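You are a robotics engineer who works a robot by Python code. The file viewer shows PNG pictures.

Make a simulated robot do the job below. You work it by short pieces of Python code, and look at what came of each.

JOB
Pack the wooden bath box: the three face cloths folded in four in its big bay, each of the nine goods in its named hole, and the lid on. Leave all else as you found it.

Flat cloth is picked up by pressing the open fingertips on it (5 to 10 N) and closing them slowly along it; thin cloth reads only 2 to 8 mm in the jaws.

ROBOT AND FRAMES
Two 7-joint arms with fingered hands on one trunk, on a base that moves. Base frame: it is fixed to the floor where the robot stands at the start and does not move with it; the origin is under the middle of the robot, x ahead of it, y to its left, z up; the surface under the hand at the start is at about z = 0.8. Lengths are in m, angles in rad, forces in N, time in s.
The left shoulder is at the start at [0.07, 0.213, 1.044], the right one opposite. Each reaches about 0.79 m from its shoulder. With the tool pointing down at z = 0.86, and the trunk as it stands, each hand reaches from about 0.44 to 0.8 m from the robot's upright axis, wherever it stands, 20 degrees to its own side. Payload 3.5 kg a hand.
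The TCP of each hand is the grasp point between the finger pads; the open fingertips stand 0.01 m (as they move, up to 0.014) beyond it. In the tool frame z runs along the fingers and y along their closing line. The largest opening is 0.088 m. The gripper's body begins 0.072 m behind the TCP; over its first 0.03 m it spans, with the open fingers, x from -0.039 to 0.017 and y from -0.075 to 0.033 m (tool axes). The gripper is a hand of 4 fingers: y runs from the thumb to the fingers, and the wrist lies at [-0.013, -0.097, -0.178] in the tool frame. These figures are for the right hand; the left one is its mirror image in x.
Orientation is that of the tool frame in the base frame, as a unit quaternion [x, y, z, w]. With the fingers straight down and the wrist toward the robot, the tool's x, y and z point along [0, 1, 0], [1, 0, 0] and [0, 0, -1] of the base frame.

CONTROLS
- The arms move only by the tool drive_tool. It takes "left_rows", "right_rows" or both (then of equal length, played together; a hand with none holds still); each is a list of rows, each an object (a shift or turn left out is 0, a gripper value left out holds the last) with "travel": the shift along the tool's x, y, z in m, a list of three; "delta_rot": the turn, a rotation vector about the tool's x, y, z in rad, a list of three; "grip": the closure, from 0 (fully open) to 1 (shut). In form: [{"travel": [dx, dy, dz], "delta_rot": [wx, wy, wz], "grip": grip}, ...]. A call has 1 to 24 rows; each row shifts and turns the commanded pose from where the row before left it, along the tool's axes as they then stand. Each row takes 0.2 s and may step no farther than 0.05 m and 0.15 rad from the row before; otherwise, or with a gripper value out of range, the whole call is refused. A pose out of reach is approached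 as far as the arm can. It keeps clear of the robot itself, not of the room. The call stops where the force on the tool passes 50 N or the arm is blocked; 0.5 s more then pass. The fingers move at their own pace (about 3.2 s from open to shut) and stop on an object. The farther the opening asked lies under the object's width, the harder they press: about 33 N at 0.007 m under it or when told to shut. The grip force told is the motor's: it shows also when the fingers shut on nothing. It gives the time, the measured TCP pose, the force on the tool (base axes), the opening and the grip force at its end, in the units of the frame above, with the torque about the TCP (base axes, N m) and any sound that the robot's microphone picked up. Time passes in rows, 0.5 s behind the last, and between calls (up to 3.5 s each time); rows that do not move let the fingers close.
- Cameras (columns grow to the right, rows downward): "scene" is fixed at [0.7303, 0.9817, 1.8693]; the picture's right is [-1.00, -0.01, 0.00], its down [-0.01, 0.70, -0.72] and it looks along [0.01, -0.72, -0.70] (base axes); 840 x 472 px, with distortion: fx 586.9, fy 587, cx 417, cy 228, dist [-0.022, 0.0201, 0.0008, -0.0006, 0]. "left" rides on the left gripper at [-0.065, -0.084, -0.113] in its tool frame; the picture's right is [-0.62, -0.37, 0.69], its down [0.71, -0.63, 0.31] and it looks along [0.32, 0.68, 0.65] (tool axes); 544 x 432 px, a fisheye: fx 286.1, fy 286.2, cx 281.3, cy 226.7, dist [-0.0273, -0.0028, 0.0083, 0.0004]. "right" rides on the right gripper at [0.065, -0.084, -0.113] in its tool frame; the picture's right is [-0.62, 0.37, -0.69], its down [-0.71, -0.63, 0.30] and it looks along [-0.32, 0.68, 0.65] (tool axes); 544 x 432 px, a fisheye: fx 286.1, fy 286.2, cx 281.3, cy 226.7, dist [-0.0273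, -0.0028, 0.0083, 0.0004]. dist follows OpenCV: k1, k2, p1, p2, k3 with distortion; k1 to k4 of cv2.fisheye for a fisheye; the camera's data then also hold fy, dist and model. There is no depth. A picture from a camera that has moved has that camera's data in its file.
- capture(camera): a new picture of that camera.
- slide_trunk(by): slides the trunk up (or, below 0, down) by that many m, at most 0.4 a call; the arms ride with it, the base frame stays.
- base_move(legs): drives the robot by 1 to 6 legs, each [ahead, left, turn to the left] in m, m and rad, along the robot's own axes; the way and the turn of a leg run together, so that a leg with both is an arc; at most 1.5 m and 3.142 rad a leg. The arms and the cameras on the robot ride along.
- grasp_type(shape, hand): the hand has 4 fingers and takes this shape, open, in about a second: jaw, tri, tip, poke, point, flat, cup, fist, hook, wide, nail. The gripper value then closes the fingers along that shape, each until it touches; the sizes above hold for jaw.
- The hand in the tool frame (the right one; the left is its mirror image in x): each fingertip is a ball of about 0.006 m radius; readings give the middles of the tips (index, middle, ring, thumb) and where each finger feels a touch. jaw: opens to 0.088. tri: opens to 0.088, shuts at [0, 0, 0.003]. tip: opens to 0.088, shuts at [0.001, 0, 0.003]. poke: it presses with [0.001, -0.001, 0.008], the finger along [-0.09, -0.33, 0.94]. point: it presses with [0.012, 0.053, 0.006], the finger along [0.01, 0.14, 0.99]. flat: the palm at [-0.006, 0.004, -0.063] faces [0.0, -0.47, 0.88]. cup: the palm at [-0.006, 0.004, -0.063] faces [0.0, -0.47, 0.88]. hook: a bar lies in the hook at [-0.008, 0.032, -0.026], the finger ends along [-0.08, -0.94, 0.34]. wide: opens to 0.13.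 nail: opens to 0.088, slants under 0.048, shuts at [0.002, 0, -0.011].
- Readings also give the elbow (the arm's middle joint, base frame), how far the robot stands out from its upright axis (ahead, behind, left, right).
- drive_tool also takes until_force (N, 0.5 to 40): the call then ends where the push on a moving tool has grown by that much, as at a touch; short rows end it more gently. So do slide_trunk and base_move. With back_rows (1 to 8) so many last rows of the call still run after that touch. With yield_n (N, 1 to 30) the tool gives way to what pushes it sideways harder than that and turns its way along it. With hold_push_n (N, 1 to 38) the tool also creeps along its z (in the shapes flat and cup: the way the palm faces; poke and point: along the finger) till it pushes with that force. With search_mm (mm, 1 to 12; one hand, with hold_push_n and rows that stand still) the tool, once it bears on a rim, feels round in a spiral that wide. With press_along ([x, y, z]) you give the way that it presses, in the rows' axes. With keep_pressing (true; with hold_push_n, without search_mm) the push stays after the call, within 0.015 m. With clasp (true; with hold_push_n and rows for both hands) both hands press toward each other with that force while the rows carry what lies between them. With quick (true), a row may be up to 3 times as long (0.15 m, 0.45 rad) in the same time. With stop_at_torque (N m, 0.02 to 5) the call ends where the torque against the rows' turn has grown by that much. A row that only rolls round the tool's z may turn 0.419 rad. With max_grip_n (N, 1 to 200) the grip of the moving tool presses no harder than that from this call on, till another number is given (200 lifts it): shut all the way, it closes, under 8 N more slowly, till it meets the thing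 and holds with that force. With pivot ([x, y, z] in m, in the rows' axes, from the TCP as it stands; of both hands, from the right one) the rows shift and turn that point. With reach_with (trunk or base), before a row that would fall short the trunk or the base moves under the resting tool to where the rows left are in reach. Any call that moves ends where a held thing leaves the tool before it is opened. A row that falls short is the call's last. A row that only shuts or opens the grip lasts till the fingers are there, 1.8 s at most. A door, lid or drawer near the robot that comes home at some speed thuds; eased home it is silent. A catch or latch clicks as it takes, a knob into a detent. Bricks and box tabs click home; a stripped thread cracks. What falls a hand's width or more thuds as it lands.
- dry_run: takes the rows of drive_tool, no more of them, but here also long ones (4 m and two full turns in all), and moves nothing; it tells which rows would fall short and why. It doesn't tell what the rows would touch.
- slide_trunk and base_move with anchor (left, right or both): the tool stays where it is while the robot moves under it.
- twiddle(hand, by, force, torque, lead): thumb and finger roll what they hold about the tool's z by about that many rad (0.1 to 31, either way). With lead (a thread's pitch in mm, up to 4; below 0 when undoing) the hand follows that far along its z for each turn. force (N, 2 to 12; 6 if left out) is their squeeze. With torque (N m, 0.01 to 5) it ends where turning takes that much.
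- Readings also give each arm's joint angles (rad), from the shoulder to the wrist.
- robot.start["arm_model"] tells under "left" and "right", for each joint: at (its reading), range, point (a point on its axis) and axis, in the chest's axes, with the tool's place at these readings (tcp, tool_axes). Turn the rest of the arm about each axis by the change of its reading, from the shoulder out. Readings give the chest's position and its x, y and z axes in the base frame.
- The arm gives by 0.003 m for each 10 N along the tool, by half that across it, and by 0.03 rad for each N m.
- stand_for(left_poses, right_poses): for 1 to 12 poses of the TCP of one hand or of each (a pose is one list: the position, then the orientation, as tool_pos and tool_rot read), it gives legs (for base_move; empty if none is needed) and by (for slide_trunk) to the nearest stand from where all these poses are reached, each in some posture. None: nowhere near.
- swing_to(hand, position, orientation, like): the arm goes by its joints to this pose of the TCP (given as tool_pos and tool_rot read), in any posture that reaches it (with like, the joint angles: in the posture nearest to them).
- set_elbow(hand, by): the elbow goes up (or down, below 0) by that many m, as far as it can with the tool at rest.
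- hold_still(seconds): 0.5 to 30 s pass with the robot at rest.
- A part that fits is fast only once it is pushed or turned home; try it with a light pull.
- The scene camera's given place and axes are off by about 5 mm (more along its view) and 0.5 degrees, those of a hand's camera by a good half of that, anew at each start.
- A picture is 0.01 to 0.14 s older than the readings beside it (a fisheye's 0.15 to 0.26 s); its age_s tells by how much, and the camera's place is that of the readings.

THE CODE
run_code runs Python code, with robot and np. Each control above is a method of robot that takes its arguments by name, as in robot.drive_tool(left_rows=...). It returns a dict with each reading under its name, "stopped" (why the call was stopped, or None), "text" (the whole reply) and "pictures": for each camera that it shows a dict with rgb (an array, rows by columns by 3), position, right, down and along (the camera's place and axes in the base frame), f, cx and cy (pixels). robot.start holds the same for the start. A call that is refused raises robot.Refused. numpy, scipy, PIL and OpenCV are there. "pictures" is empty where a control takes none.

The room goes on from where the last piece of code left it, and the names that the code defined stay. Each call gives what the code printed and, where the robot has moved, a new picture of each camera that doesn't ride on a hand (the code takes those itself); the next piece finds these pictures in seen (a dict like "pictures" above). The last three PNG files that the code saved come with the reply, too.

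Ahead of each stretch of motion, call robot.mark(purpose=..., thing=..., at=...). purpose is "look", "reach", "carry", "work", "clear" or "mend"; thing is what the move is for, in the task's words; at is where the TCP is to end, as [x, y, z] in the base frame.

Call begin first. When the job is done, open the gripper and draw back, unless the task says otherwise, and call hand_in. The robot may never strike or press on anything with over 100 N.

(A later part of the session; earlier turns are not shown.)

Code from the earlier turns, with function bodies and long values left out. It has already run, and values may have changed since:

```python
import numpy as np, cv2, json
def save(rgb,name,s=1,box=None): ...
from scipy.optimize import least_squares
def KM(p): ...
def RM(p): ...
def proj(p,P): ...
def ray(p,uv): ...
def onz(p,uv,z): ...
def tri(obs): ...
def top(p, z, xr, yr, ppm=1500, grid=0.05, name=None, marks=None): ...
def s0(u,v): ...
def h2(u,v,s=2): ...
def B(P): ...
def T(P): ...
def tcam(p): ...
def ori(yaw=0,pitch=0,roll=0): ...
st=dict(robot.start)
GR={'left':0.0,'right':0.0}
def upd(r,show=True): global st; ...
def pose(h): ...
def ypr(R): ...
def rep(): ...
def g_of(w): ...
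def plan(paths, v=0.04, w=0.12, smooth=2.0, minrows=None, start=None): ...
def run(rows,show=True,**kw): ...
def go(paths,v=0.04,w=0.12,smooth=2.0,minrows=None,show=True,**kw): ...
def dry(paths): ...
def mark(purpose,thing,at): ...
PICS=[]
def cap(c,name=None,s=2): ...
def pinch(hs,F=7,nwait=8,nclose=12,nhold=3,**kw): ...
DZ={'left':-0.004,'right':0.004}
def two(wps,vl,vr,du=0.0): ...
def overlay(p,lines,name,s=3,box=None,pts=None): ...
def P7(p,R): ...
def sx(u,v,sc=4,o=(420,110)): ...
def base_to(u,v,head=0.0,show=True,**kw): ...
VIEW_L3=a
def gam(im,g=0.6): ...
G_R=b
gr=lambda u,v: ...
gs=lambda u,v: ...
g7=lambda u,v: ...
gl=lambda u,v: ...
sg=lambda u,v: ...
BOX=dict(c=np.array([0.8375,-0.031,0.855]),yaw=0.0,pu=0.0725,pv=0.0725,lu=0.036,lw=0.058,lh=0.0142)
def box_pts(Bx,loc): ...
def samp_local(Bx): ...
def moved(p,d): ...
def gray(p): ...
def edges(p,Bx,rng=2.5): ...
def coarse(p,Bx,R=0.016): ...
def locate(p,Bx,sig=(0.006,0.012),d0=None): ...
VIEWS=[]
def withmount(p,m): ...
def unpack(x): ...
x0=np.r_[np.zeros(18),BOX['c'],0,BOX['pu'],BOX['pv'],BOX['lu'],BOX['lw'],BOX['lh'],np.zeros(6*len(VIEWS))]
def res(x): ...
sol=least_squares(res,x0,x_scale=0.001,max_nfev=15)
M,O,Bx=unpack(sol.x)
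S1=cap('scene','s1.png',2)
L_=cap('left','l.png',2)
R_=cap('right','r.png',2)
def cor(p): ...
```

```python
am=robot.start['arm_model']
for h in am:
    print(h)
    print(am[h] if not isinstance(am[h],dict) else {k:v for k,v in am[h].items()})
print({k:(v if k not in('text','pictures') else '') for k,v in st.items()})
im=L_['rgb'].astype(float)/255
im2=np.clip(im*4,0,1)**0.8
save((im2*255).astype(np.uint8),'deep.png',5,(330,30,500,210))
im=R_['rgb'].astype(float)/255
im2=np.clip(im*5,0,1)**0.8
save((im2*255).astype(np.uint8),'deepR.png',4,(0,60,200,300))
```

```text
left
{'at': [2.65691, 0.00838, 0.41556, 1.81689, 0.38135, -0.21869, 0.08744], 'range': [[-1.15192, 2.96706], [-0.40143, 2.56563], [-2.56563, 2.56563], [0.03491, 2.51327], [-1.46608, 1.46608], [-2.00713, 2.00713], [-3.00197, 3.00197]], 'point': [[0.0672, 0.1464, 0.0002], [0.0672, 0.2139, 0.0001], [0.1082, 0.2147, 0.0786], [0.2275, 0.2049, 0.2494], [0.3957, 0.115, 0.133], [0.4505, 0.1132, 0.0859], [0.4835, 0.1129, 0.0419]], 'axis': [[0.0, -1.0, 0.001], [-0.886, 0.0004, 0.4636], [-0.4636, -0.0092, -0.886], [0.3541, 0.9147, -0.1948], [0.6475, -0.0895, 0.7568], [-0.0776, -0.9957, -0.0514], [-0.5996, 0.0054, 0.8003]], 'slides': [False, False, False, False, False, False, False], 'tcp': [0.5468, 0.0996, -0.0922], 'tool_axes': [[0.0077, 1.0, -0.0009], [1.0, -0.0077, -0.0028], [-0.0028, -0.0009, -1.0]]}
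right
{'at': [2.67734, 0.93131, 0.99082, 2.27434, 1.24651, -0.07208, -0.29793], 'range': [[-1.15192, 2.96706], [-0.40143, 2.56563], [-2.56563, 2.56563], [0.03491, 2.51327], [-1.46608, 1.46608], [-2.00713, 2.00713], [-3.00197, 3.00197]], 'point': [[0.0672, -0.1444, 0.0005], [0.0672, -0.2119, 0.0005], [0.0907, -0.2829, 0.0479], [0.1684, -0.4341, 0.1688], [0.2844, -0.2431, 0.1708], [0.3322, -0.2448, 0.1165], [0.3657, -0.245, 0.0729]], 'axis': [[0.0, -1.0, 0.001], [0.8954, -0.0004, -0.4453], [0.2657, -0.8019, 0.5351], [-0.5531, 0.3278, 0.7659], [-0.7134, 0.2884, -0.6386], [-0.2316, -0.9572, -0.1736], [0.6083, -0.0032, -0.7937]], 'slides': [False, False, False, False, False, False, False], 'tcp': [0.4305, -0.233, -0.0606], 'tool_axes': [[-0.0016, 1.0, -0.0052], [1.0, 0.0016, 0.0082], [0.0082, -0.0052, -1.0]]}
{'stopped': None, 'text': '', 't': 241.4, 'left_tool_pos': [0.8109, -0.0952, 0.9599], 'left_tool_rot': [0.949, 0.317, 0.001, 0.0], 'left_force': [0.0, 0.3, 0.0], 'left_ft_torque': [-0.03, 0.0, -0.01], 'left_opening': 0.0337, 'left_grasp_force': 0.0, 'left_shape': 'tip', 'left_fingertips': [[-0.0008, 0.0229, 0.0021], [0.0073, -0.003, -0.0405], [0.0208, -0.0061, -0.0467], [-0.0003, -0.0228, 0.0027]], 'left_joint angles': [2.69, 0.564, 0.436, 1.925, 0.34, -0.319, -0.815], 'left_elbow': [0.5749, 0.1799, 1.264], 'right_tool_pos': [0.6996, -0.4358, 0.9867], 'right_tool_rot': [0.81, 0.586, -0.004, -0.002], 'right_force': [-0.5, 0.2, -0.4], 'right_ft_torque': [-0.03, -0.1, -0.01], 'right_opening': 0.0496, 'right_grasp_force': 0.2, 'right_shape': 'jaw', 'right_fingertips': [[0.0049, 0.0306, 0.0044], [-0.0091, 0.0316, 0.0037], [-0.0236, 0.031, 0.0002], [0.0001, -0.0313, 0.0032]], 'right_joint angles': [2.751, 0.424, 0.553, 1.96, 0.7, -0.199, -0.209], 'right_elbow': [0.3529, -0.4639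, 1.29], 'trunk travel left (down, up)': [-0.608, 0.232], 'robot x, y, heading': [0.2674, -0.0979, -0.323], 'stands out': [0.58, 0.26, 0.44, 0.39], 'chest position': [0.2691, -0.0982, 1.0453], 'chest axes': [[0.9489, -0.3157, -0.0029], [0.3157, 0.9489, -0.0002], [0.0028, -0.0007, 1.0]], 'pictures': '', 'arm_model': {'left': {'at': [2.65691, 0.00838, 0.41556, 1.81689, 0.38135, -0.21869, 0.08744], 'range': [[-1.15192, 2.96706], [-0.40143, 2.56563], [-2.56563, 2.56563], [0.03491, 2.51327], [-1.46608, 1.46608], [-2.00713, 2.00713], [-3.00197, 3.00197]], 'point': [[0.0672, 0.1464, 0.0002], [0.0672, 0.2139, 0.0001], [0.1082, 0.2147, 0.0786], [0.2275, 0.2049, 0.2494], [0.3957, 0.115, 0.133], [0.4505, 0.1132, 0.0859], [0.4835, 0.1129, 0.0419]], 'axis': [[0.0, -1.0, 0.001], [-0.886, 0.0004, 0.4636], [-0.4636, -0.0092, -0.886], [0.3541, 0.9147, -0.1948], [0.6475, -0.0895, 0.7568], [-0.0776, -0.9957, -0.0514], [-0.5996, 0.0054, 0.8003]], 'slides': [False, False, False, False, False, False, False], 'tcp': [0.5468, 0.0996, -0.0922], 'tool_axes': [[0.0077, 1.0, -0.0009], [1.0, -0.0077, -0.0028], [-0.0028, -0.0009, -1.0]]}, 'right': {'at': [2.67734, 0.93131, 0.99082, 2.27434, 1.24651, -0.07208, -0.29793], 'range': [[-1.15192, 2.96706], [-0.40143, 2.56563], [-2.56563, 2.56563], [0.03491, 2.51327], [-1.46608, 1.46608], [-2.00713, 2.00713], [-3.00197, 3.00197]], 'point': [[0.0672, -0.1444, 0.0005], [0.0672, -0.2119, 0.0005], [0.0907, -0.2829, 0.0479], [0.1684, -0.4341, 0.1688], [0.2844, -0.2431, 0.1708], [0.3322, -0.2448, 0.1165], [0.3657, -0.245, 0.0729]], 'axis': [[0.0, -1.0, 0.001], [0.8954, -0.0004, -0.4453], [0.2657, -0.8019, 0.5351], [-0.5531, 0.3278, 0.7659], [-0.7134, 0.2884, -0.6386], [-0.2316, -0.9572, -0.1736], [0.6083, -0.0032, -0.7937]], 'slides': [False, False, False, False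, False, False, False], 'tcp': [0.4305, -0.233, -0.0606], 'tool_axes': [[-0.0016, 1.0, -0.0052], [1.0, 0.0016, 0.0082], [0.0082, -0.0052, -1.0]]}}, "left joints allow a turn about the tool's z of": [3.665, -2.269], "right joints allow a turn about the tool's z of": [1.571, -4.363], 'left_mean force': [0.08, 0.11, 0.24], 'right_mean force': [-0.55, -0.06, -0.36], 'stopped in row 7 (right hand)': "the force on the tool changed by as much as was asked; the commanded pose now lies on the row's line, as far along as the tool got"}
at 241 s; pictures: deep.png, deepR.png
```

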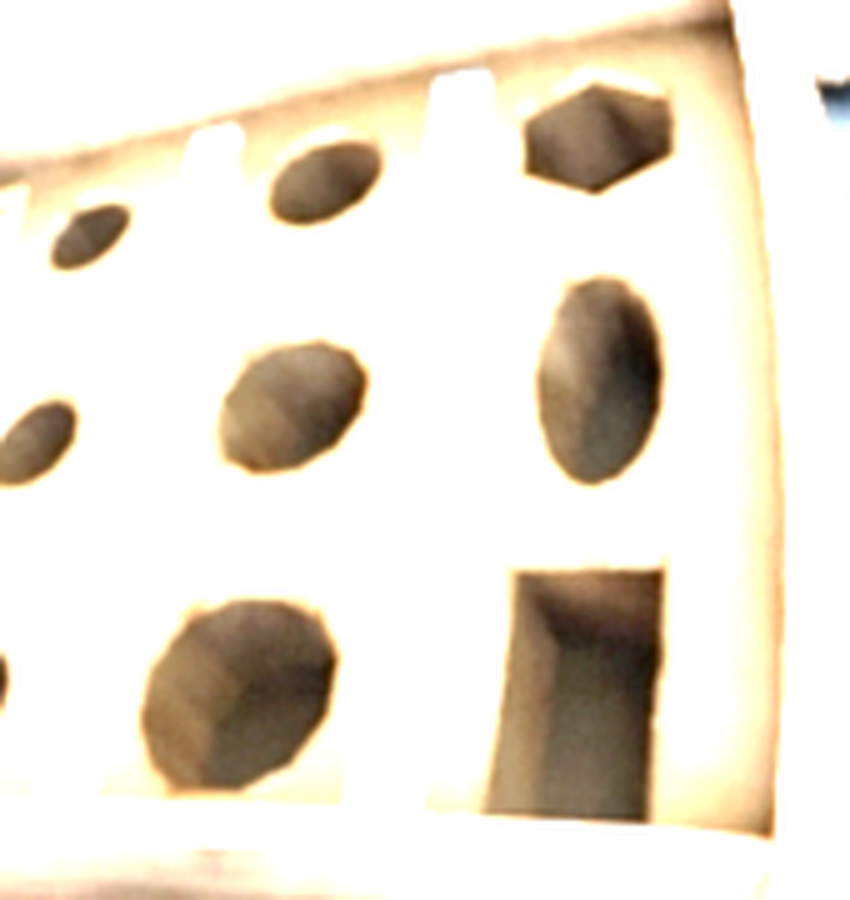

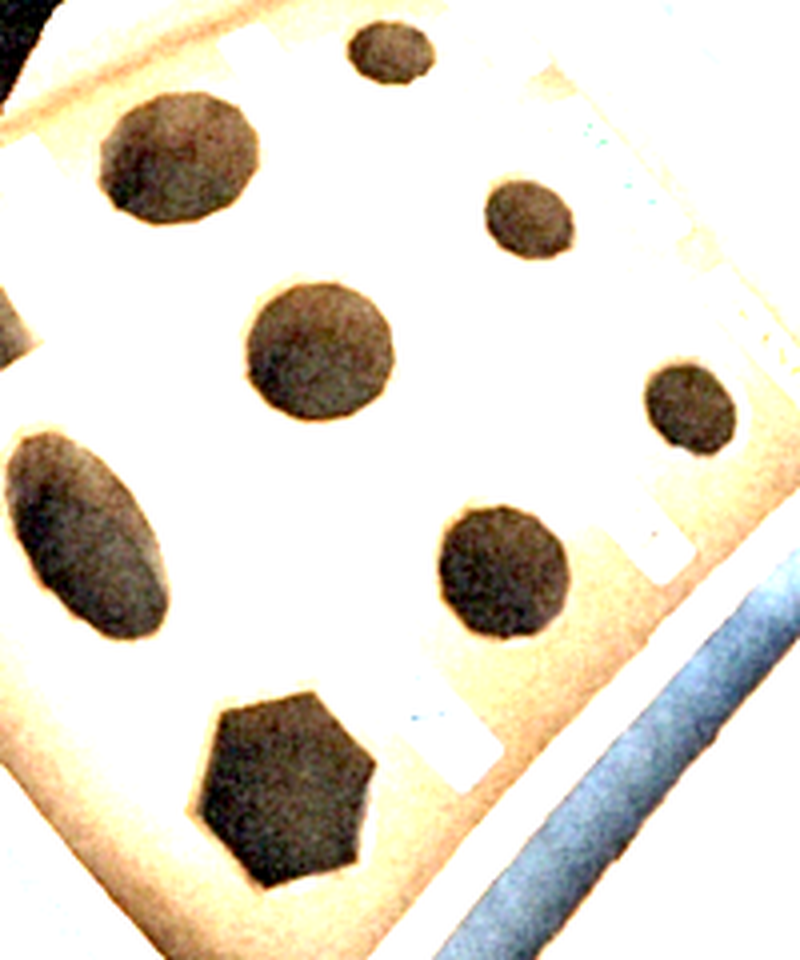

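```python
q=cor(L_); d,n,rms,obs=locate(q,Bx); qL=moved(q,d)
a=onz(qL,sx(515,572,5,(330,30)),0.858); print(a)
for z in (0.84,0.835,0.83,0.825,0.82,0.81):
    print(z,onz(qL,sx(555,640,5,(330,30)),z))
from scipy.spatial.transform import Rotation as Rot
from scipy.optimize import least_squares
AM={h:{k:np.array(v,float) for k,v in am[h].items()} for h in am}
def rodr(a,t):
    K=np.array([[0,-a[2],a[1]],[a[2],0,-a[0]],[-a[1],a[0],0]])
    return np.eye(3)+np.sin(t)*K+(1-np.cos(t))*K@K
def fk(h,qq,full=False):
    m=AM[h]; R=np.eye(3); t=np.zeros(3); pts=[]; axs=[]
    for i in range(7):
        a=m['axis'][i]/np.linalg.norm(m['axis'][i]); p=m['point'][i]
        pts.append(R@p+t); axs.append(R@a)
        Ri=rodr(a,qq[i]-m['at'][i])
        t=t+R@(p-Ri@p); R=R@Ri
    P=R@m['tcp']+t; Rt=R@m['tool_axes'].T
    return (P,Rt,np.array(pts),np.array(axs)) if full else (P,Rt)
for h in AM:
    P,Rt=fk(h,np.array(st[h+'_joint angles']))
    C=np.array(st['chest axes']).T
    print(h,C@P+np.array(st['chest position']),st[h+'_tool_pos'])
def ik(h,P,Rm,q0,it=60):
    m=AM[h]; lo=m['range'][:,0]; hi=m['range'][:,1]; qq=np.array(q0,float)
    for k in range(it):
        p,R,pts,axs=fk(h,qq,True)
        e=np.r_[P-p,0.3*Rot.from_matrix(Rm@R.T).as_rotvec()]
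        J=np.vstack([np.cross(axs,p-pts).T,0.3*axs.T])
        g=-(0.02/np.maximum(hi-qq,0.03)**2-0.02/np.maximum(qq-lo,0.03)**2)*0.3
        Jp=J.T@np.linalg.inv(J@J.T+1e-4*np.eye(6))
        dq=Jp@e+(np.eye(7)-Jp@J)@np.clip(g,-0.1,0.1)*(k<it-8)
        s=np.abs(dq).max()
        if s>0.3: dq*=0.3/s
        qq=np.clip(qq+dq,lo,hi)
    p,R,pts,axs=fk(h,qq,True)
    err=np.linalg.norm(np.r_[P-p,0.3*Rot.from_matrix(Rm@R.T).as_rotvec()])
    return qq,err,np.minimum(hi-qq,qq-lo),pts
def ikT(h,P,Rr,base,cz=1.045,q0=None,it=40):
    Rz=Rot.from_euler('z',base[2],degrees=True).as_matrix()
    Pc=Rz.T@(np.array(P)-np.array([base[0],base[1],cz])); Rc=Rz.T@Rr.as_matrix()
    return ik(h,Pc,Rc,st[h+'_joint angles'] if q0 is None else q0,it)
import time; t0=time.time()
p,R=pose('left'); print(ikT('left',p,R,(0.2846,-0.0105,-0.5))[:3]); print(time.time()-t0)
```

```text
[0.7764 0.0157 0.858 ]
0.84 [0.7732 0.02   0.84  ]
0.835 [0.7749 0.0171 0.835 ]
0.83 [0.7766 0.0142 0.83  ]
0.825 [0.7784 0.0113 0.825 ]
0.82 [0.7801 0.0085 0.82  ]
0.81 [0.7835 0.0027 0.81  ]
left [ 0.8084 -0.0936  0.9613] [0.8109, -0.0952, 0.9599]
right [ 0.6972 -0.4339  0.9888] [0.6996, -0.4358, 0.9867]
(array([ 2.5638,  0.6919,  0.6722,  1.8921,  0.5798, -0.2901, -0.911 ]), np.float64(1.7807365084690754e-16), array([0.4032, 1.0933, 1.8934, 0.6211, 0.8862, 1.717 , 2.091 ]))
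0.027149438858032227
at 241 s; pictures: none, as the robot has not moved
```

```python
import time; t0=time.time()
q0L=np.array([2.56,0.69,0.67,1.89,0.58,-0.29,0.0])
def marg(h,P,yaw,base=(0,0,0),cz=1.045,pitch=0):
    qq,err,mg,pts=ikT(h,P,ori(yaw,pitch),base,cz,q0L,30)
    return (mg.min() if err<1e-3 else -err*10),qq,pts
for yaw in (-60,-30,0,45,90):
    print('yaw',yaw,' v:',' '.join(f'{v:5.1f}' for v in np.arange(0.6,-0.41,-0.1)))
    for u in (0.7,0.6,0.5,0.4,0.3,0.2,0.1):
        print(f'   u={u:.1f}   ',' '.join((lambda m:f'{m:5.2f}' if m>=0 else '    .')(marg('left',(u,v,0.87),yaw)[0]) for v in np.arange(0.6,-0.41,-0.1)))
print(time.time()-t0)
```

```text
yaw -60  v:   0.6   0.5   0.4   0.3   0.2   0.1   0.0  -0.1  -0.2  -0.3  -0.4
   u=0.7        .     .     .     .     .     .     .     .     .     .     .
   u=0.6        .     .  0.74  0.83  0.81  0.74  0.53  0.28     .     .     .
   u=0.5        .  0.68  0.48  0.47  0.56  0.65  0.69  0.44  0.15     .     .
   u=0.4     0.55  0.06     .  0.11  0.27  0.23  0.32  0.49  0.22     .     .
   u=0.3        .  0.02  0.07  0.12     .     .     .  0.24  0.16     .     .
   u=0.2     0.00  0.26  0.24     .     .     .     .  0.02  0.01     .     .
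   u=0.1     0.08  0.05     .     .     .     .     .     .     .     .     .
yaw -30  v:   0.6   0.5   0.4   0.3   0.2   0.1   0.0  -0.1  -0.2  -0.3  -0.4
   u=0.7        .     .     .  0.65  0.69  0.50  0.24     .     .     .     .
   u=0.6        .  0.68  0.73  0.68  0.71  0.72  0.49  0.23     .     .     .
   u=0.5     0.70  0.37  0.31  0.40  0.49  0.49  0.60  0.34  0.01     .     .
   u=0.4        .  0.09  0.10  0.24  0.09  0.09  0.25  0.33  0.03     .     .
   u=0.3     0.04  0.14  0.12     .     .     .     .  0.21     .     .     .
   u=0.2     0.31  0.24  0.06     .     .     .     .  0.02     .     .     .
   u=0.1     0.19     .     .     .     .     .     .     .     .     .     .
yaw 0  v:   0.6   0.5   0.4   0.3   0.2   0.1   0.0  -0.1  -0.2  -0.3  -0.4
   u=0.7        .     .  0.65  0.77  0.60  0.38  0.07     .     .     .     .
   u=0.6     0.27  0.72  0.63  0.63  0.68  0.57  0.33     .     .     .     .
   u=0.5     0.42  0.23  0.31  0.40  0.40  0.47  0.39  0.11     .     .     .
   u=0.4     0.15  0.19  0.11  0.08     .  0.08  0.31  0.07     .     .     .
   u=0.3     0.21  0.25  0.02     .     .     .  0.02     .     .     .     .
   u=0.2     0.28  0.11     .     .     .     .     .     .     .     .     .
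   u=0.1     0.03     .     .     .     .     .     .     .     .     .     .
yaw 45  v:   0.6   0.5   0.4   0.3   0.2   0.1   0.0  -0.1  -0.2  -0.3  -0.4
   u=0.7        .     .  0.53  0.44  0.21     .     .     .     .     .     .
   u=0.6     0.71  0.74  0.65  0.56  0.44  0.20     .     .     .     .     .
   u=0.5     0.42  0.37  0.42  0.48  0.46  0.28     .     .     .     .     .
   u=0.4     0.18  0.06  0.10  0.08  0.12  0.30  0.02     .     .     .     .
   u=0.3     0.30  0.14     .     .     .     .  0.01     .     .     .     .
   u=0.2     0.29     .     .     .     .     .     .     .     .     .     .
   u=0.1        .     .     .     .     .     .     .     .     .     .     .
yaw 90  v:   0.6   0.5   0.4   0.3   0.2   0.1   0.0  -0.1  -0.2  -0.3  -0.4
   u=0.7        .     .     .     .     .     .     .     .     .     .     .
   u=0.6        .  0.56  0.46  0.26  0.02     .     .     .     .     .     .
   u=0.5     0.48  0.47  0.46  0.42  0.23     .     .     .     .     .     .
   u=0.4     0.35  0.34  0.37  0.36  0.35  0.11     .     .     .     .     .
   u=0.3     0.18  0.09  0.00     .  0.04  0.22     .     .     .     .     .
   u=0.2     0.29     .     .     .     .  0.02     .     .     .     .     .
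   u=0.1     0.20     .     .     .     .     .     .     .     .     .     .
5.406466960906982
at 241 s; pictures: none, as the robot has not moved
```

```python
top(S1,0.855,(0.40,1.12),(0.10,0.72),ppm=1500,grid=0.05,name='goods.png')
print([ (i,PICS[i]['cam']) for i in (16,29,31,33,39,48,52)])
save(VIEW_L3['rgb'],'vl3.png',2)
save(G_R['rgb'],'gr.png',2)
```

```text
[(16, 'right'), (29, 'left'), (31, 'left'), (33, 'left'), (39, 'right'), (48, 'right'), (52, 'right')]
at 241 s; pictures: goods.png, vl3.png, gr.png
```

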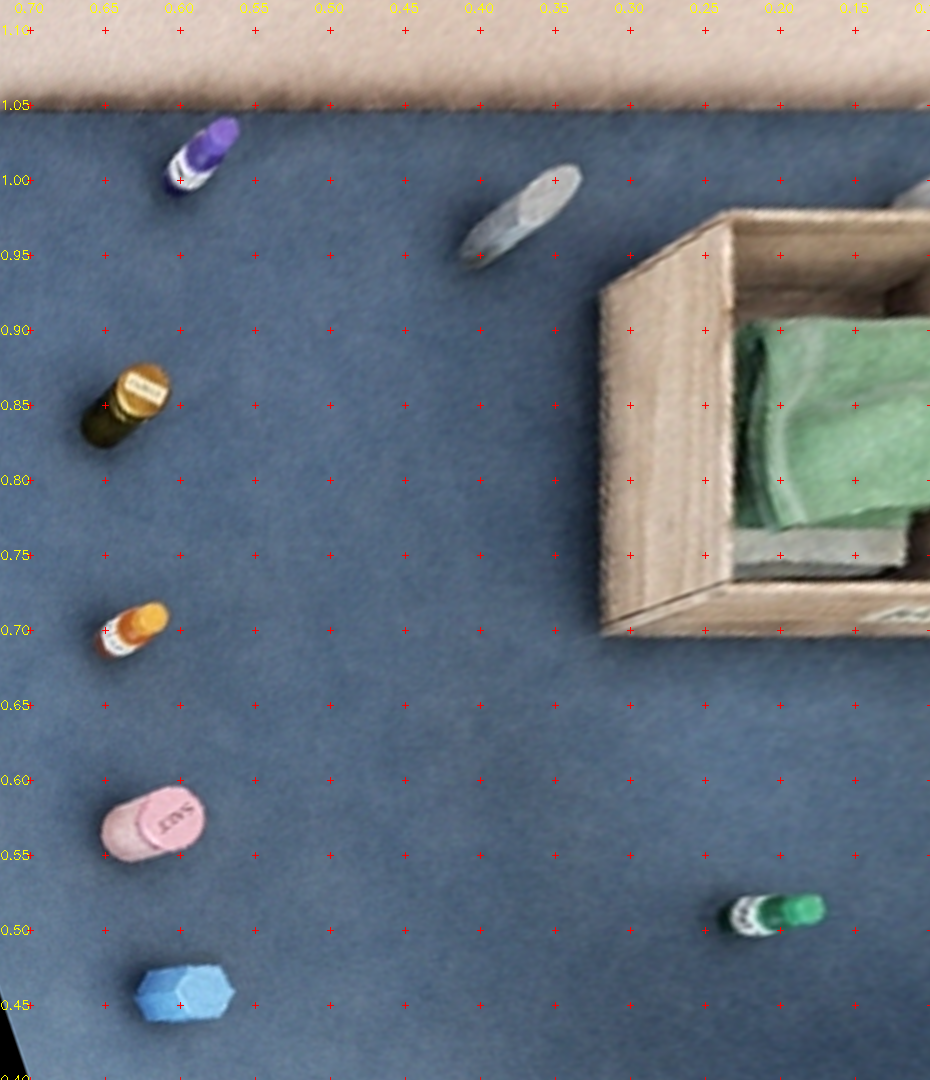

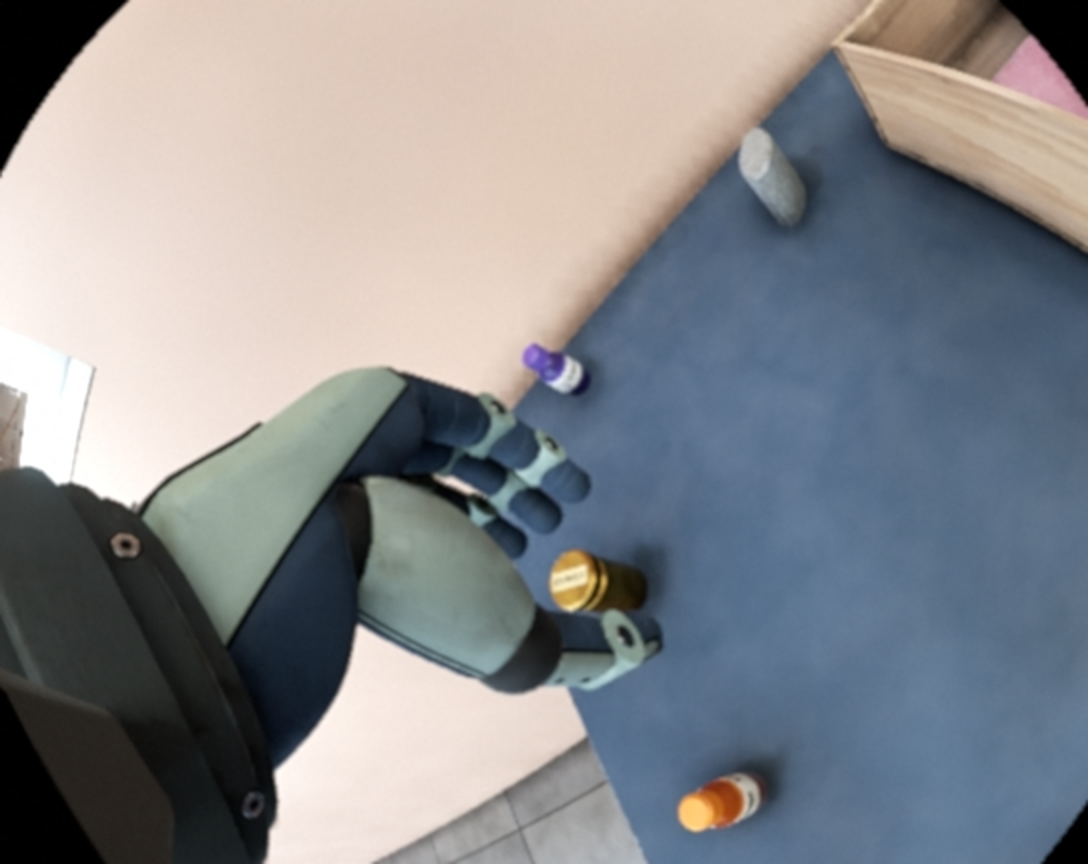

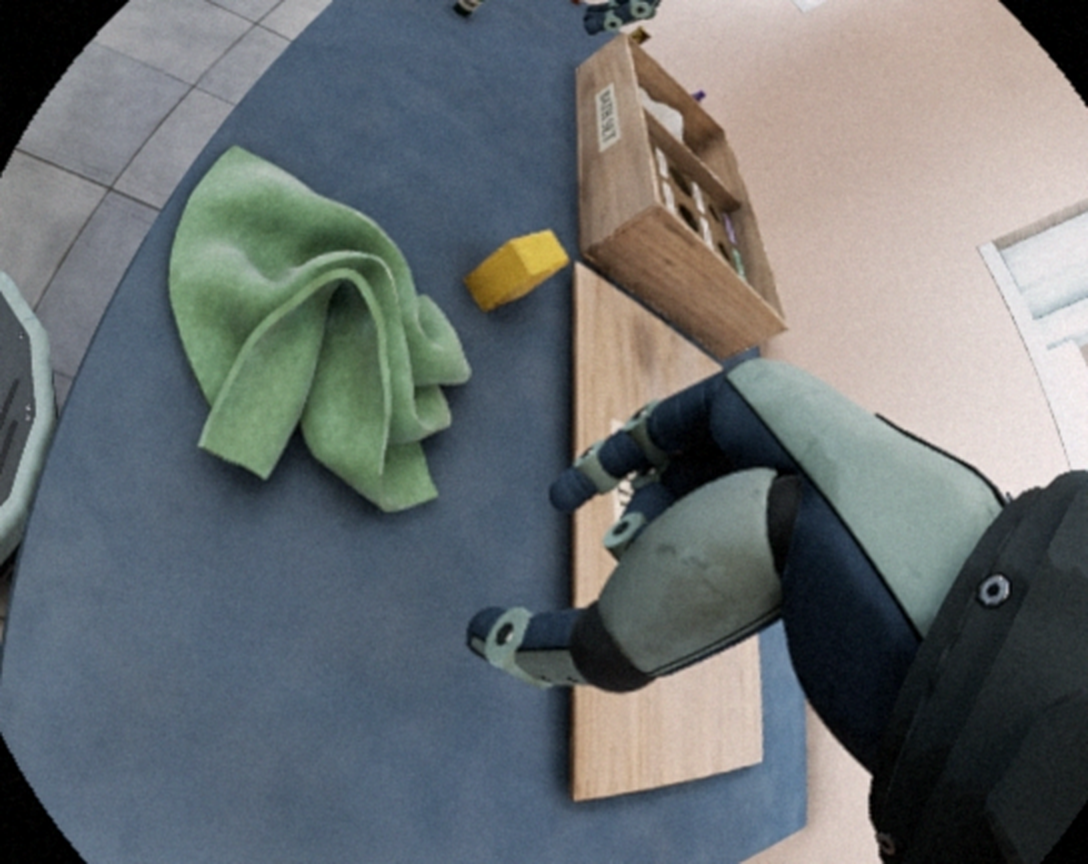

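```python
for uv in ((508,241),(551,229),(569,262),(534,279)): print(onz(cor(G_R),h2(*uv),0.853))
for uv in ((465,280),(486,313)): print(onz(cor(G_R),h2(*uv),0.80))
HOLE={'lavender':(0.905,0.0398),'mint':(0.905,-0.0317),'orange':(0.905,-0.1033),'salt':(0.833,0.0400),'candle':(0.833,-0.0315),'balm':(0.833,-0.1031),'soap':(0.761,0.0402),'pumice':(0.761,-0.0315),'fizz':(0.761,-0.1030)}
IT={'mint':(0.514,0.182),'fizz':(0.459,0.583),'salt':(0.575,0.606),'orange':(0.708,0.618),'candle':(0.86,0.625),'lavender':(1.032,0.572),'pumice':(0.988,0.355),'balm':(1.015,0.045),'soap':(0.62,-0.245)}
PY={'mint':(-60,-30,0),'fizz':(0,60),'salt':(0,30,60,90),'orange':(0,30,60),'candle':(0,30,60),'lavender':(30,50),'pumice':(45,)}
HY={'mint':(-60,-40,-20),'fizz':(0,-60),'salt':(-30,0),'orange':(-45,-25),'candle':(-50,-25),'lavender':(-45,-20),'pumice':(0,)}
t0=time.time(); res={}
for cz in (1.045,1.17):
  for bu in (0.12,0.18,0.24,0.30,0.36):
    for bv in (-0.01,0.06,0.13):
        b=(bu,bv,0); row=[]
        for k in PY:
            m1=max(marg('left',(*IT[k],0.845),y,b,cz)[0] for y in PY[k])
            m2=max(marg('left',(*HOLE[k],0.875),y,b,cz)[0] for y in HY[k])
            row.append((m1,m2))
        res[(cz,bu,bv)]=row
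        print(cz,bu,bv,' '.join(f'{k[:4]}:{a:5.2f}/{c:5.2f}' for k,(a,c) in zip(PY,row)))
print(time.time()-t0)
```

```text
[ 0.5896 -0.2507  0.853 ]
[ 0.6266 -0.2102  0.853 ]
[ 0.6452 -0.2328  0.853 ]
[ 0.6137 -0.2707  0.853 ]
[ 0.5922 -0.2484  0.8   ]
[ 0.6138 -0.268   0.8   ]
1.045 0.12 -0.01 mint: 0.24/-0.65 fizz: 0.29/ 0.17 salt: 0.49/ 0.33 oran: 0.62/-0.90 cand:-1.07/ 0.10 lave:-2.29/-0.48 pumi:-1.29/ 0.20
1.045 0.12 0.06 mint: 0.20/-0.89 fizz: 0.30/-0.26 salt: 0.48/-0.02 oran: 0.86/-1.25 cand:-0.69/-0.30 lave:-2.01/-0.65 pumi:-1.25/-0.50
1.045 0.12 0.13 mint: 0.24/-1.20 fizz: 0.29/-1.10 salt: 0.48/-0.27 oran: 0.71/-1.74 cand:-0.39/-0.75 lave:-1.80/-0.88 pumi:-1.27/-1.95
1.045 0.18 -0.01 mint: 0.01/-0.10 fizz: 0.34/ 0.34 salt: 0.39/ 0.51 oran: 0.79/-0.38 cand:-0.59/ 0.36 lave:-1.73/ 0.25 pumi:-0.75/ 0.30
1.045 0.18 0.06 mint:-0.14/-0.41 fizz: 0.29/ 0.12 salt: 0.38/ 0.34 oran: 0.64/-0.83 cand:-0.20/ 0.14 lave:-1.44/-0.10 pumi:-0.70/ 0.06
1.045 0.18 0.13 mint: 0.02/-0.85 fizz: 0.17/-1.10 salt: 0.40/ 0.11 oran: 0.58/-1.54 cand: 0.52/-0.30 lave:-1.23/-0.39 pumi:-0.72/-1.13
1.045 0.24 -0.01 mint:-0.99/ 0.32 fizz: 0.31/ 0.43 salt: 0.33/ 0.62 oran: 0.45/ 0.08 cand:-0.12/ 0.49 lave:-1.20/ 0.50 pumi:-0.19/ 0.34
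1.045 0.24 0.06 mint:-1.41/ 0.09 fizz: 0.20/ 0.25 salt: 0.32/ 0.45 oran: 0.39/-0.44 cand: 0.77/ 0.32 lave:-0.91/ 0.33 pumi:-0.13/ 0.13
1.045 0.24 0.13 mint:-1.06/-0.44 fizz: 0.09/-0.09 salt: 0.30/ 0.28 oran: 0.41/-1.40 cand: 0.86/ 0.08 lave:-0.68/ 0.10 pumi:-0.14/-0.50
1.045 0.3 -0.01 mint:-1.87/ 0.47 fizz: 0.27/ 0.49 salt: 0.34/ 0.67 oran: 0.26/ 0.28 cand: 0.81/ 0.58 lave:-0.72/ 0.63 pumi: 0.60/ 0.34
1.045 0.3 0.06 mint:-2.53/ 0.29 fizz: 0.01/ 0.31 salt: 0.33/ 0.52 oran: 0.25/ 0.03 cand: 0.73/ 0.41 lave:-0.39/ 0.47 pumi: 0.48/ 0.14
1.045 0.3 0.13 mint:-1.65/ 0.04 fizz:-0.37/ 0.07 salt: 0.25/ 0.34 oran: 0.23/-1.57 cand: 0.61/ 0.22 lave:-0.14/ 0.29 pumi: 0.32/-0.33
1.045 0.36 -0.01 mint:-2.47/ 0.58 fizz: 0.26/ 0.51 salt: 0.36/ 0.45 oran: 0.32/ 0.38 cand: 0.65/ 0.60 lave:-0.22/ 0.71 pumi: 0.65/ 0.31
1.045 0.36 0.06 mint:-3.26/ 0.40 fizz:-0.06/ 0.33 salt: 0.27/ 0.56 oran: 0.32/ 0.17 cand: 0.54/ 0.46 lave: 0.52/ 0.56 pumi: 0.59/ 0.11
1.045 0.36 0.13 mint:-1.84/ 0.21 fizz:-1.16/ 0.11 salt: 0.14/ 0.37 oran: 0.30/-0.60 cand: 0.52/ 0.28 lave: 0.85/ 0.38 pumi: 0.46/-0.37
1.17 0.12 -0.01 mint: 0.37/-0.75 fizz: 0.44/ 0.10 salt: 0.85/ 0.28 oran: 0.30/-1.02 cand:-1.21/-0.13 lave:-2.45/-0.58 pumi:-1.44/ 0.19
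1.17 0.12 0.06 mint: 0.34/-1.01 fizz: 0.43/-0.43 salt: 0.75/-0.14 oran: 0.91/-1.39 cand:-0.87/-0.39 lave:-2.17/-0.75 pumi:-1.39/-0.75
1.17 0.12 0.13 mint: 0.37/-1.37 fizz: 0.41/-1.22 salt: 0.67/-0.40 oran: 1.06/-1.87 cand:-0.55/-0.81 lave:-1.96/-1.00 pumi:-1.40/-2.29
1.17 0.18 -0.01 mint: 0.17/-0.23 fizz: 0.47/ 0.31 salt: 0.55/ 0.49 oran: 0.92/-0.48 cand:-0.75/ 0.33 lave:-1.89/-0.03 pumi:-0.90/ 0.30
1.17 0.18 0.06 mint: 0.13/-0.52 fizz: 0.44/ 0.07 salt: 0.52/ 0.32 oran: 1.03/-0.89 cand:-0.36/ 0.08 lave:-1.61/-0.22 pumi:-0.84/ 0.05
1.17 0.18 0.13 mint: 0.17/-0.89 fizz: 0.31/-1.53 salt: 0.52/ 0.07 oran: 0.89/-1.54 cand:-0.03/-0.50 lave:-1.39/-0.50 pumi:-0.86/-1.31
1.17 0.24 -0.01 mint:-0.05/ 0.29 fizz: 0.44/ 0.39 salt: 0.46/ 0.59 oran: 0.97/-0.06 cand:-0.30/ 0.46 lave:-1.34/ 0.47 pumi:-0.36/ 0.32
1.17 0.24 0.06 mint:-0.27/ 0.01 fizz: 0.40/ 0.21 salt: 0.52/ 0.42 oran: 0.77/-0.62 cand: 0.57/ 0.29 lave:-1.06/ 0.30 pumi:-0.29/ 0.10
1.17 0.24 0.13 mint:-0.03/-0.54 fizz: 0.25/-0.32 salt: 0.43/ 0.26 oran: 0.69/-1.57 cand: 0.95/ 0.04 lave:-0.84/-0.04 pumi:-0.31/-0.54
1.17 0.3 -0.01 mint:-0.85/ 0.44 fizz: 0.41/ 0.44 salt: 0.47/ 0.66 oran: 0.57/ 0.26 cand: 0.62/ 0.54 lave:-0.86/ 0.60 pumi: 0.52/ 0.29
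1.17 0.3 0.06 mint:-1.23/ 0.26 fizz: 0.16/ 0.28 salt: 0.46/ 0.48 oran: 0.59/-0.13 cand: 1.06/ 0.38 lave:-0.56/ 0.44 pumi: 0.45/ 0.07
1.17 0.3 0.13 mint:-0.87/-0.15 fizz:-0.18/ 0.03 salt: 0.39/ 0.33 oran: 0.58/-1.90 cand: 1.02/ 0.18 lave:-0.30/ 0.27 pumi: 0.29/-0.43
1.17 0.36 -0.01 mint:-1.48/ 0.53 fizz: 0.42/ 0.45 salt: 0.48/ 0.51 oran: 0.45/ 0.35 cand: 1.02/ 0.59 lave:-0.38/ 0.69 pumi: 0.76/ 0.18
1.17 0.36 0.06 mint:-1.98/ 0.37 fizz: 0.17/ 0.30 salt: 0.41/ 0.50 oran: 0.45/ 0.14 cand: 0.91/ 0.42 lave:-0.03/ 0.52 pumi: 0.62/-0.02
1.17 0.36 0.13 mint:-2.00/ 0.17 fizz:-0.35/ 0.06 salt: 0.33/ 0.35 oran: 0.43/-0.83 cand: 0.80/ 0.25 lave: 0.67/ 0.36 pumi: 0.46/-0.62
13.338948011398315
at 241 s; pictures: none, as the robot has not moved
```

```python
import cv2
from scipy.spatial import ConvexHull
from scipy.ndimage import map_coordinates, gaussian_filter
def ring(a,b,n,z,ph=0):
    t=ph+np.arange(n)*2*np.pi/n
    return np.c_[a*np.cos(t),b*np.sin(t),np.full(n,z)]
def parts(kind,s):
    # local axes: x = closing way at the item's yaw, y = across
    if kind=='bottle':
        return [np.r_[ring(s['r'],s['r'],24,0),ring(s['r'],s['r'],24,s['hb']),ring(s['rc']*0.8,s['rc']*0.8,24,s['hb']+0.006)],np.r_[ring(s['rc'],s['rc'],24,s['h']-0.014),ring(s['rc'],s['rc'],24,s['h'])]]
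    if kind=='jar':
        return [np.r_[ring(s['r'],s['r'],32,0),ring(s['r'],s['r'],32,s['h']-0.008)],np.r_[ring(s['rc'],s['rc'],32,s['h']-0.008),ring(s['rc'],s['rc'],32,s['h'])]]
    if kind=='oval':
        return [np.r_[ring(s['a'],s['b'],32,0),ring(s['a'],s['b'],32,s['h'])]]
    if kind=='hex':
        return [np.r_[ring(s['r'],s['r'],6,0,np.pi/6),ring(s['r'],s['r'],6,s['h'],np.pi/6)]]
    if kind=='box':
        return [np.array([(i*s['a'],j*s['b'],k*s['h']) for k in (0,1) for i,j in ((1,1),(-1,1),(-1,-1),(1,-1))],float)]
def place_parts(kind,s):
    Rm=(Rot.from_rotvec([-s.get('tv',0),s.get('tu',0),0])*Rot.from_euler('z',s.get('yaw',0))).as_matrix()
    return [P@Rm.T+np.array([s['u'],s['v'],s['z']]) for P in parts(kind,s)]
def hulls(p,kind,s):
    out=[]
    for P in place_parts(kind,s):
        uv=np.asarray(proj(p,P)); out.append((uv,ConvexHull(uv)))
    return out
def sdist(H,E):
    return np.min([np.max(E@h.equations[:,:2].T+h.equations[:,2],axis=1) for uv,h in H],axis=0)
def edges(p,kind,s,rng,mask=None,step=1.5):
    im=p['rgb'].astype(np.float32); H=hulls(p,kind,s); P=[];N=[]
    for uv,h in H:
        V=uv[h.vertices]; V=np.r_[V,V[:1]]; L=np.r_[0,np.cumsum(np.linalg.norm(np.diff(V,axis=0),axis=1))]
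        for t in np.arange(0,L[-1],step):
            i=np.searchsorted(L,t,'right')-1; d=V[i+1]-V[i]; d/=np.linalg.norm(d)
            P.append(V[i]+d*(t-L[i])); N.append((d[1],-d[0]))
    P=np.array(P);N=np.array(N); k=sdist(H,P)>-0.2
    k&=(P[:,0]>3)&(P[:,1]>3)&(P[:,0]<im.shape[1]-4)&(P[:,1]<im.shape[0]-4)
    P=P[k];N=N[k]
    if mask is not None:
        k=~mask[np.round(P[:,1]).astype(int),np.round(P[:,0]).astype(int)]; P=P[k];N=N[k]
    ts=np.arange(-rng-1,rng+1.01,0.25); Tn=np.c_[-N[:,1],N[:,0]]
    prof=0
    for o in (-1,0,1):
        X=P[:,None]+ts[None,:,None]*N[:,None]+o*Tn[:,None]
        prof=prof+np.stack([map_coordinates(im[...,c],[X[...,1],X[...,0]],order=1,mode='nearest') for c in range(3)],-1)/3
    g=np.linalg.norm(prof[:,6:]-prof[:,:-6],axis=-1); tg=ts[3:-3]
    gw=g*np.exp(-0.5*(tg/(rng*1.0))**2); j=gw.argmax(1); E=[]
    for i in range(len(P)):
        a=j[i]
        while 0<a<len(tg)-1 and max(g[i,a-1],g[i,a+1])>g[i,a]: a+= 1 if g[i,a+1]>g[i,a-1] else -1
        if 1<a<len(tg)-2 and g[i,a]>10:
            w=np.clip(g[i,max(a-4,0):a+5]-0.7*g[i,a],0,None); E.append(P[i]+N[i]*(w@tg[max(a-4,0):a+5])/w.sum())
    return np.array(E).reshape(-1,2)
def fit(views,kind,s,free,rngs=(6,4,2.5,2),masks=None,verbose=True):
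    # free: {name: prior sigma}
    s=dict(s); s0=dict(s); ks=list(free); sg=np.array([free[k] for k in ks])
    for rng in rngs:
        Es=[edges(p,kind,s,rng,None if masks is None else masks[i]) for i,p in enumerate(views)]
        def res(x):
            t=dict(s); t.update({k:s0[k]+x[i]*sg[i] for i,k in enumerate(ks)})
            return np.r_[np.concatenate([sdist(hulls(p,kind,t),E) for p,E in zip(views,Es)]),x*1.0]
        r=least_squares(res,np.array([(s[k]-s0[k]) for k in ks])/sg,loss='cauchy',f_scale=max(0.5,rng/4),diff_step=None,max_nfev=30)
        s.update({k:s0[k]+r.x[i]*sg[i] for i,k in enumerate(ks)})
    e=r.fun[:-len(ks)]
    if verbose: print(kind,{k:round(float(np.degrees(v)),1) if k in('yaw','tu','tv') else round(float(v),4) for k,v in s.items()},'n',len(e),'inl',(abs(e)<0.7).sum(),'med',np.round(np.median(abs(e)),2))
    return s,Es
from PIL import Image, ImageDraw
def showfit(items,name,sc=6,pad=25):
    tiles=[]
    for p,kind,s,E in items:
        H=hulls(p,kind,s); A=np.concatenate([uv for uv,h in H]); c=(A.min(0)+A.max(0))/2; r=int((A.max(0)-A.min(0)).max()/2+pad)
        x0,y0=int(c[0])-r,int(c[1])-r; k=600/(2*r)
        im=Image.fromarray(p['rgb']).crop((x0,y0,x0+2*r,y0+2*r)).resize((600,600),Image.BICUBIC); d=ImageDraw.Draw(im)
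        f=lambda q:((q[0]-x0+0.5)*k,(q[1]-y0+0.5)*k)
        for uv,h in H:
            V=uv[h.vertices]; d.line([f(q) for q in np.r_[V,V[:1]]],fill=(255,0,0),width=1)
        P=place_parts(kind,s)[-1]; V=np.asarray(proj(p,P[len(P)//2:])); d.line([f(q) for q in np.r_[V,V[:1]]],fill=(255,0,255),width=1)
        if E is not None:
            for q in E: x,y=f(q); d.ellipse((x-1,y-1,x+1,y+1),fill=(0,255,0))
        tiles.append(np.array(im))
    while len(tiles)>2 and len(tiles)%2: tiles.append(np.zeros_like(tiles[0]))
    A=np.hstack(tiles) if len(tiles)<=2 else np.vstack([np.hstack(tiles[:len(tiles)//2]),np.hstack(tiles[len(tiles)//2:])])
    Image.fromarray(A).save(name)
KIND={'mint':'bottle','orange':'bottle','lavender':'bottle','salt':'jar','candle':'jar','balm':'jar','soap':'box','pumice':'oval','fizz':'hex'}
G={k:dict(u=IT[k][0],v=IT[k][1],z=0.80) for k in IT}
for k in ('mint','orange','lavender'): G[k].update(r=0.0125,hb=0.034,rc=0.0095,h=0.055)
G['salt'].update(r=0.021,rc=0.021,h=0.05);G['candle'].update(r=0.018,rc=0.018,h=0.05);G['balm'].update(r=0.015,rc=0.015,h=0.05)
G['soap'].update(u=0.619,v=-0.241,a=0.014,b=0.026,h=0.05,yaw=np.radians(-42.5));G['pumice'].update(a=0.0125,b=0.027,h=0.05,yaw=np.radians(45));G['fizz'].update(r=0.02,h=0.05,yaw=0.0)
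v3=cor(VIEW_L3); out=[]
for k,fr in (('lavender',dict(r=.002,hb=.004,rc=.002)),('orange',dict(r=.002,hb=.004,rc=.002)),('candle',dict(r=.002,rc=.002)),('pumice',dict(a=.002,b=.002,yaw=.1))):
    s,Es=fit([v3],KIND[k],G[k],dict(u=.01,v=.01,h=.005,**fr),rngs=(8,6,4,2.5,2)); G[k]=s; out.append((v3,KIND[k],s,Es[0]))
gr=cor(G_R); s,Es=fit([gr],'box',G['soap'],dict(u=.01,v=.01,h=.005,a=.002,b=.002,yaw=.1)); G['soap']=s; out.append((gr,'box',s,Es[0]))
showfit(out,'fit.png',pad=12)
```

```text
bottle {'u': 1.0467, 'v': 0.5754, 'z': 0.8, 'r': 0.0141, 'hb': 0.0215, 'rc': 0.0095, 'h': 0.0447} n 57 inl 55 med 0.15
bottle {'u': 0.7085, 'v': 0.6269, 'z': 0.8, 'r': 0.0139, 'hb': 0.0197, 'rc': 0.0103, 'h': 0.045} n 75 inl 71 med 0.09
jar {'u': 0.8609, 'v': 0.6249, 'z': 0.8, 'r': 0.0166, 'rc': 0.0177, 'h': 0.0533} n 83 inl 72 med 0.15
oval {'u': 0.9917, 'v': 0.3526, 'z': 0.8, 'a': 0.0137, 'b': 0.0273, 'h': 0.0505, 'yaw': 46.0} n 82 inl 79 med 0.11
box {'u': 0.6183, 'v': -0.2396, 'z': 0.8, 'a': 0.0142, 'b': 0.026, 'h': 0.053, 'yaw': -43.1} n 94 inl 94 med 0.08
at 241 s; pictures: fit.png
```

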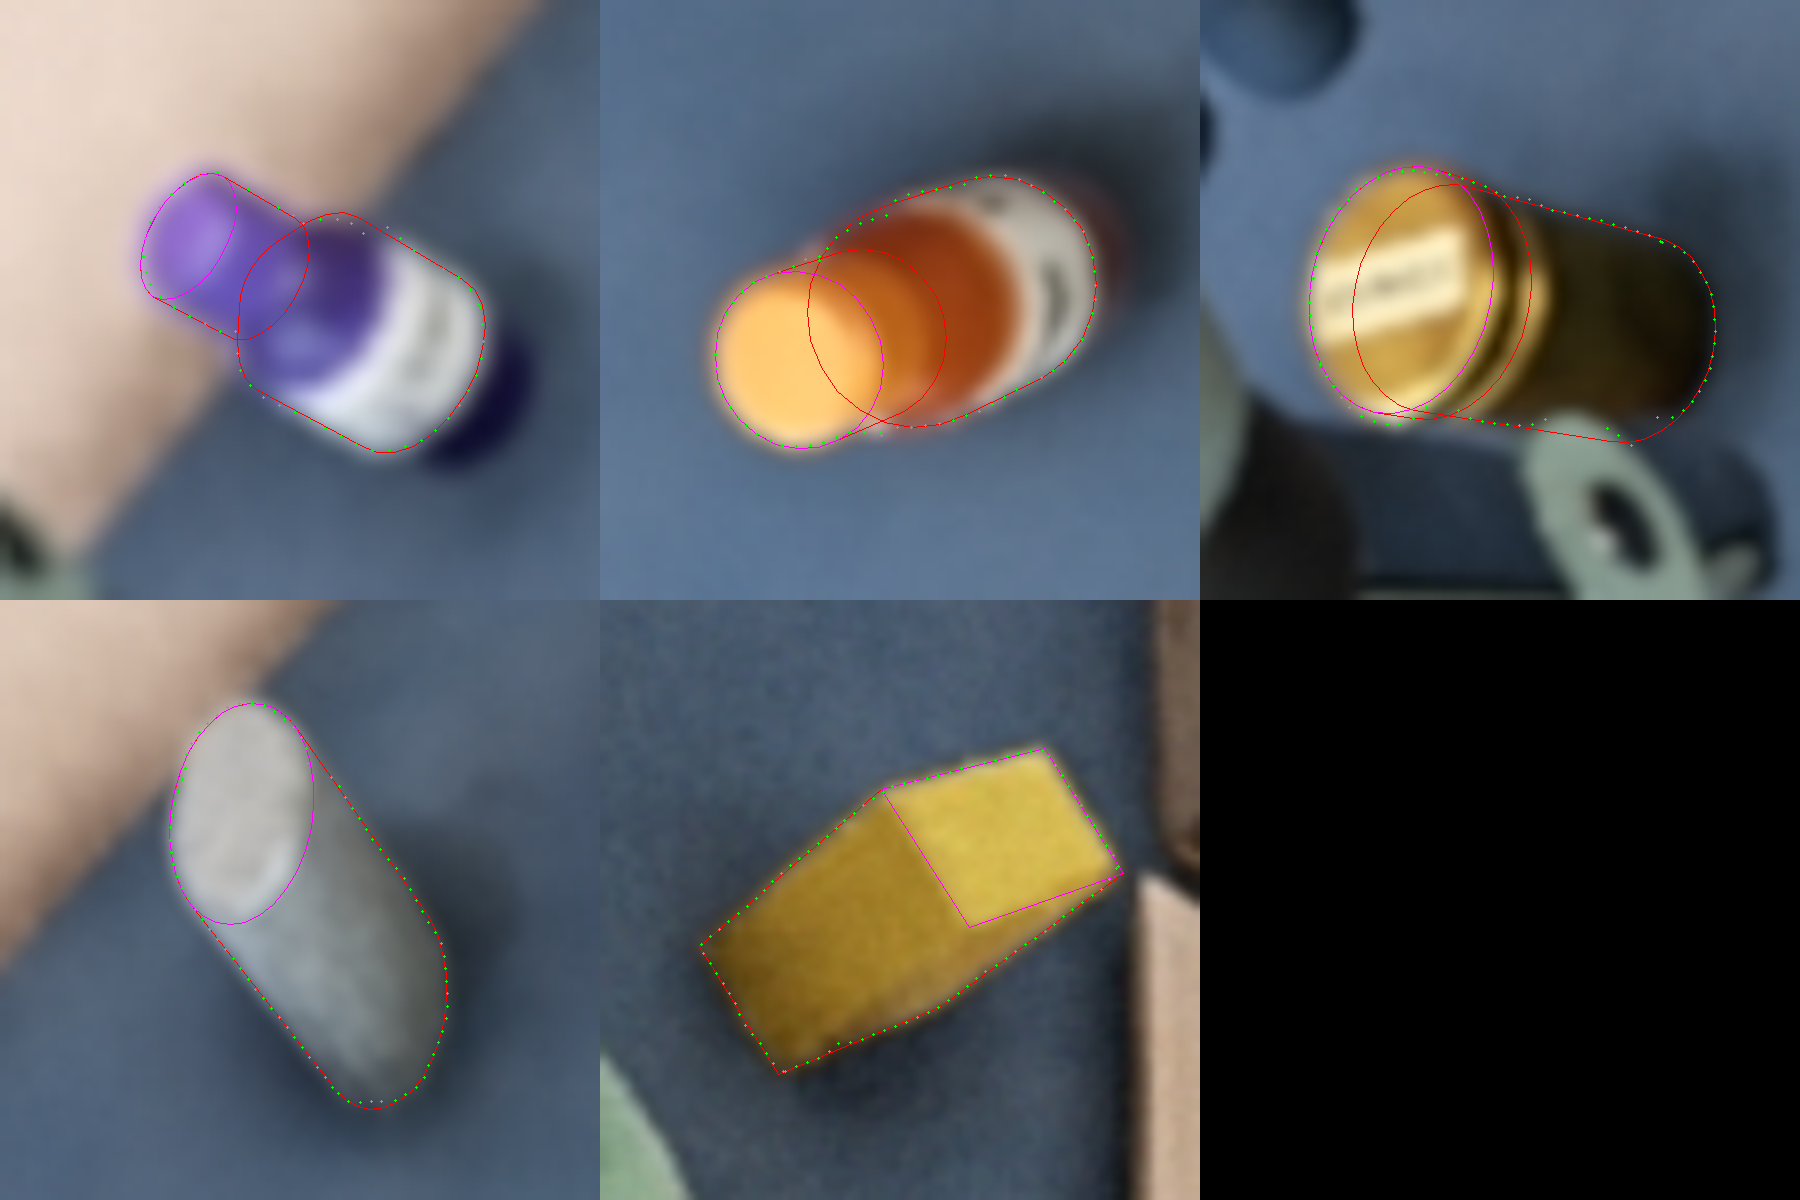

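```python
mark('reach','soap',(0.618,-0.24,0.92))
base_to(0.145,-0.015,0)
for h in ('right','left'):
    r=robot.grasp_type(shape='tri',hand=h); upd(r,False); GR[h]=0
rep()
print(st['left_fingertips'],st['right_fingertips'])
R_=cap('right','r.png',2); L_=cap('left','l.png',2)
print(g_of(0.05),g_of(0.03),DZ)
```

```text
t=243.1 stopped=None base(uv)=[ 0.1439 -0.0148] head=-0.4 chestz=1.045
  left [0.6589 0.1539 0.9613] [-35.3   0.1   0.3] F [0.  0.3 0.1] open 0.0337 gf 0.1
  right [ 0.6573 -0.2043  0.9877] [-0.4 -0.4 -0.3] F [-0.7  0.1 -0.4] open 0.0496 gf 0.1
t=244.9 stopped=None base(uv)=[ 0.1439 -0.0147] head=-0.4 chestz=1.045
  left [0.66   0.1543 0.9603] [-35.3  -0.    0.3] F [0.1 0.4 0. ] open 0.0807 gf 0.0
  right [ 0.6588 -0.2042  0.9874] [-0.4 -0.4 -0.3] F [-0.5 -0.4 -0.5] open 0.0829 gf 0.1
[[-0.0062, 0.0494, 0.0039], [0.008, 0.0459, 0.0036], [0.0208, -0.0061, -0.0467], [0.0006, -0.0495, 0.0011]] [[0.0073, 0.0504, 0.0023], [-0.0083, 0.0496, 0.0022], [-0.0207, -0.0069, -0.0462], [0.0002, -0.0506, 0.0014]]
0.43181818181818177 0.6590909090909091 {'left': -0.004, 'right': 0.004}
at 245 s; pictures: scene, r.png, l.png
```

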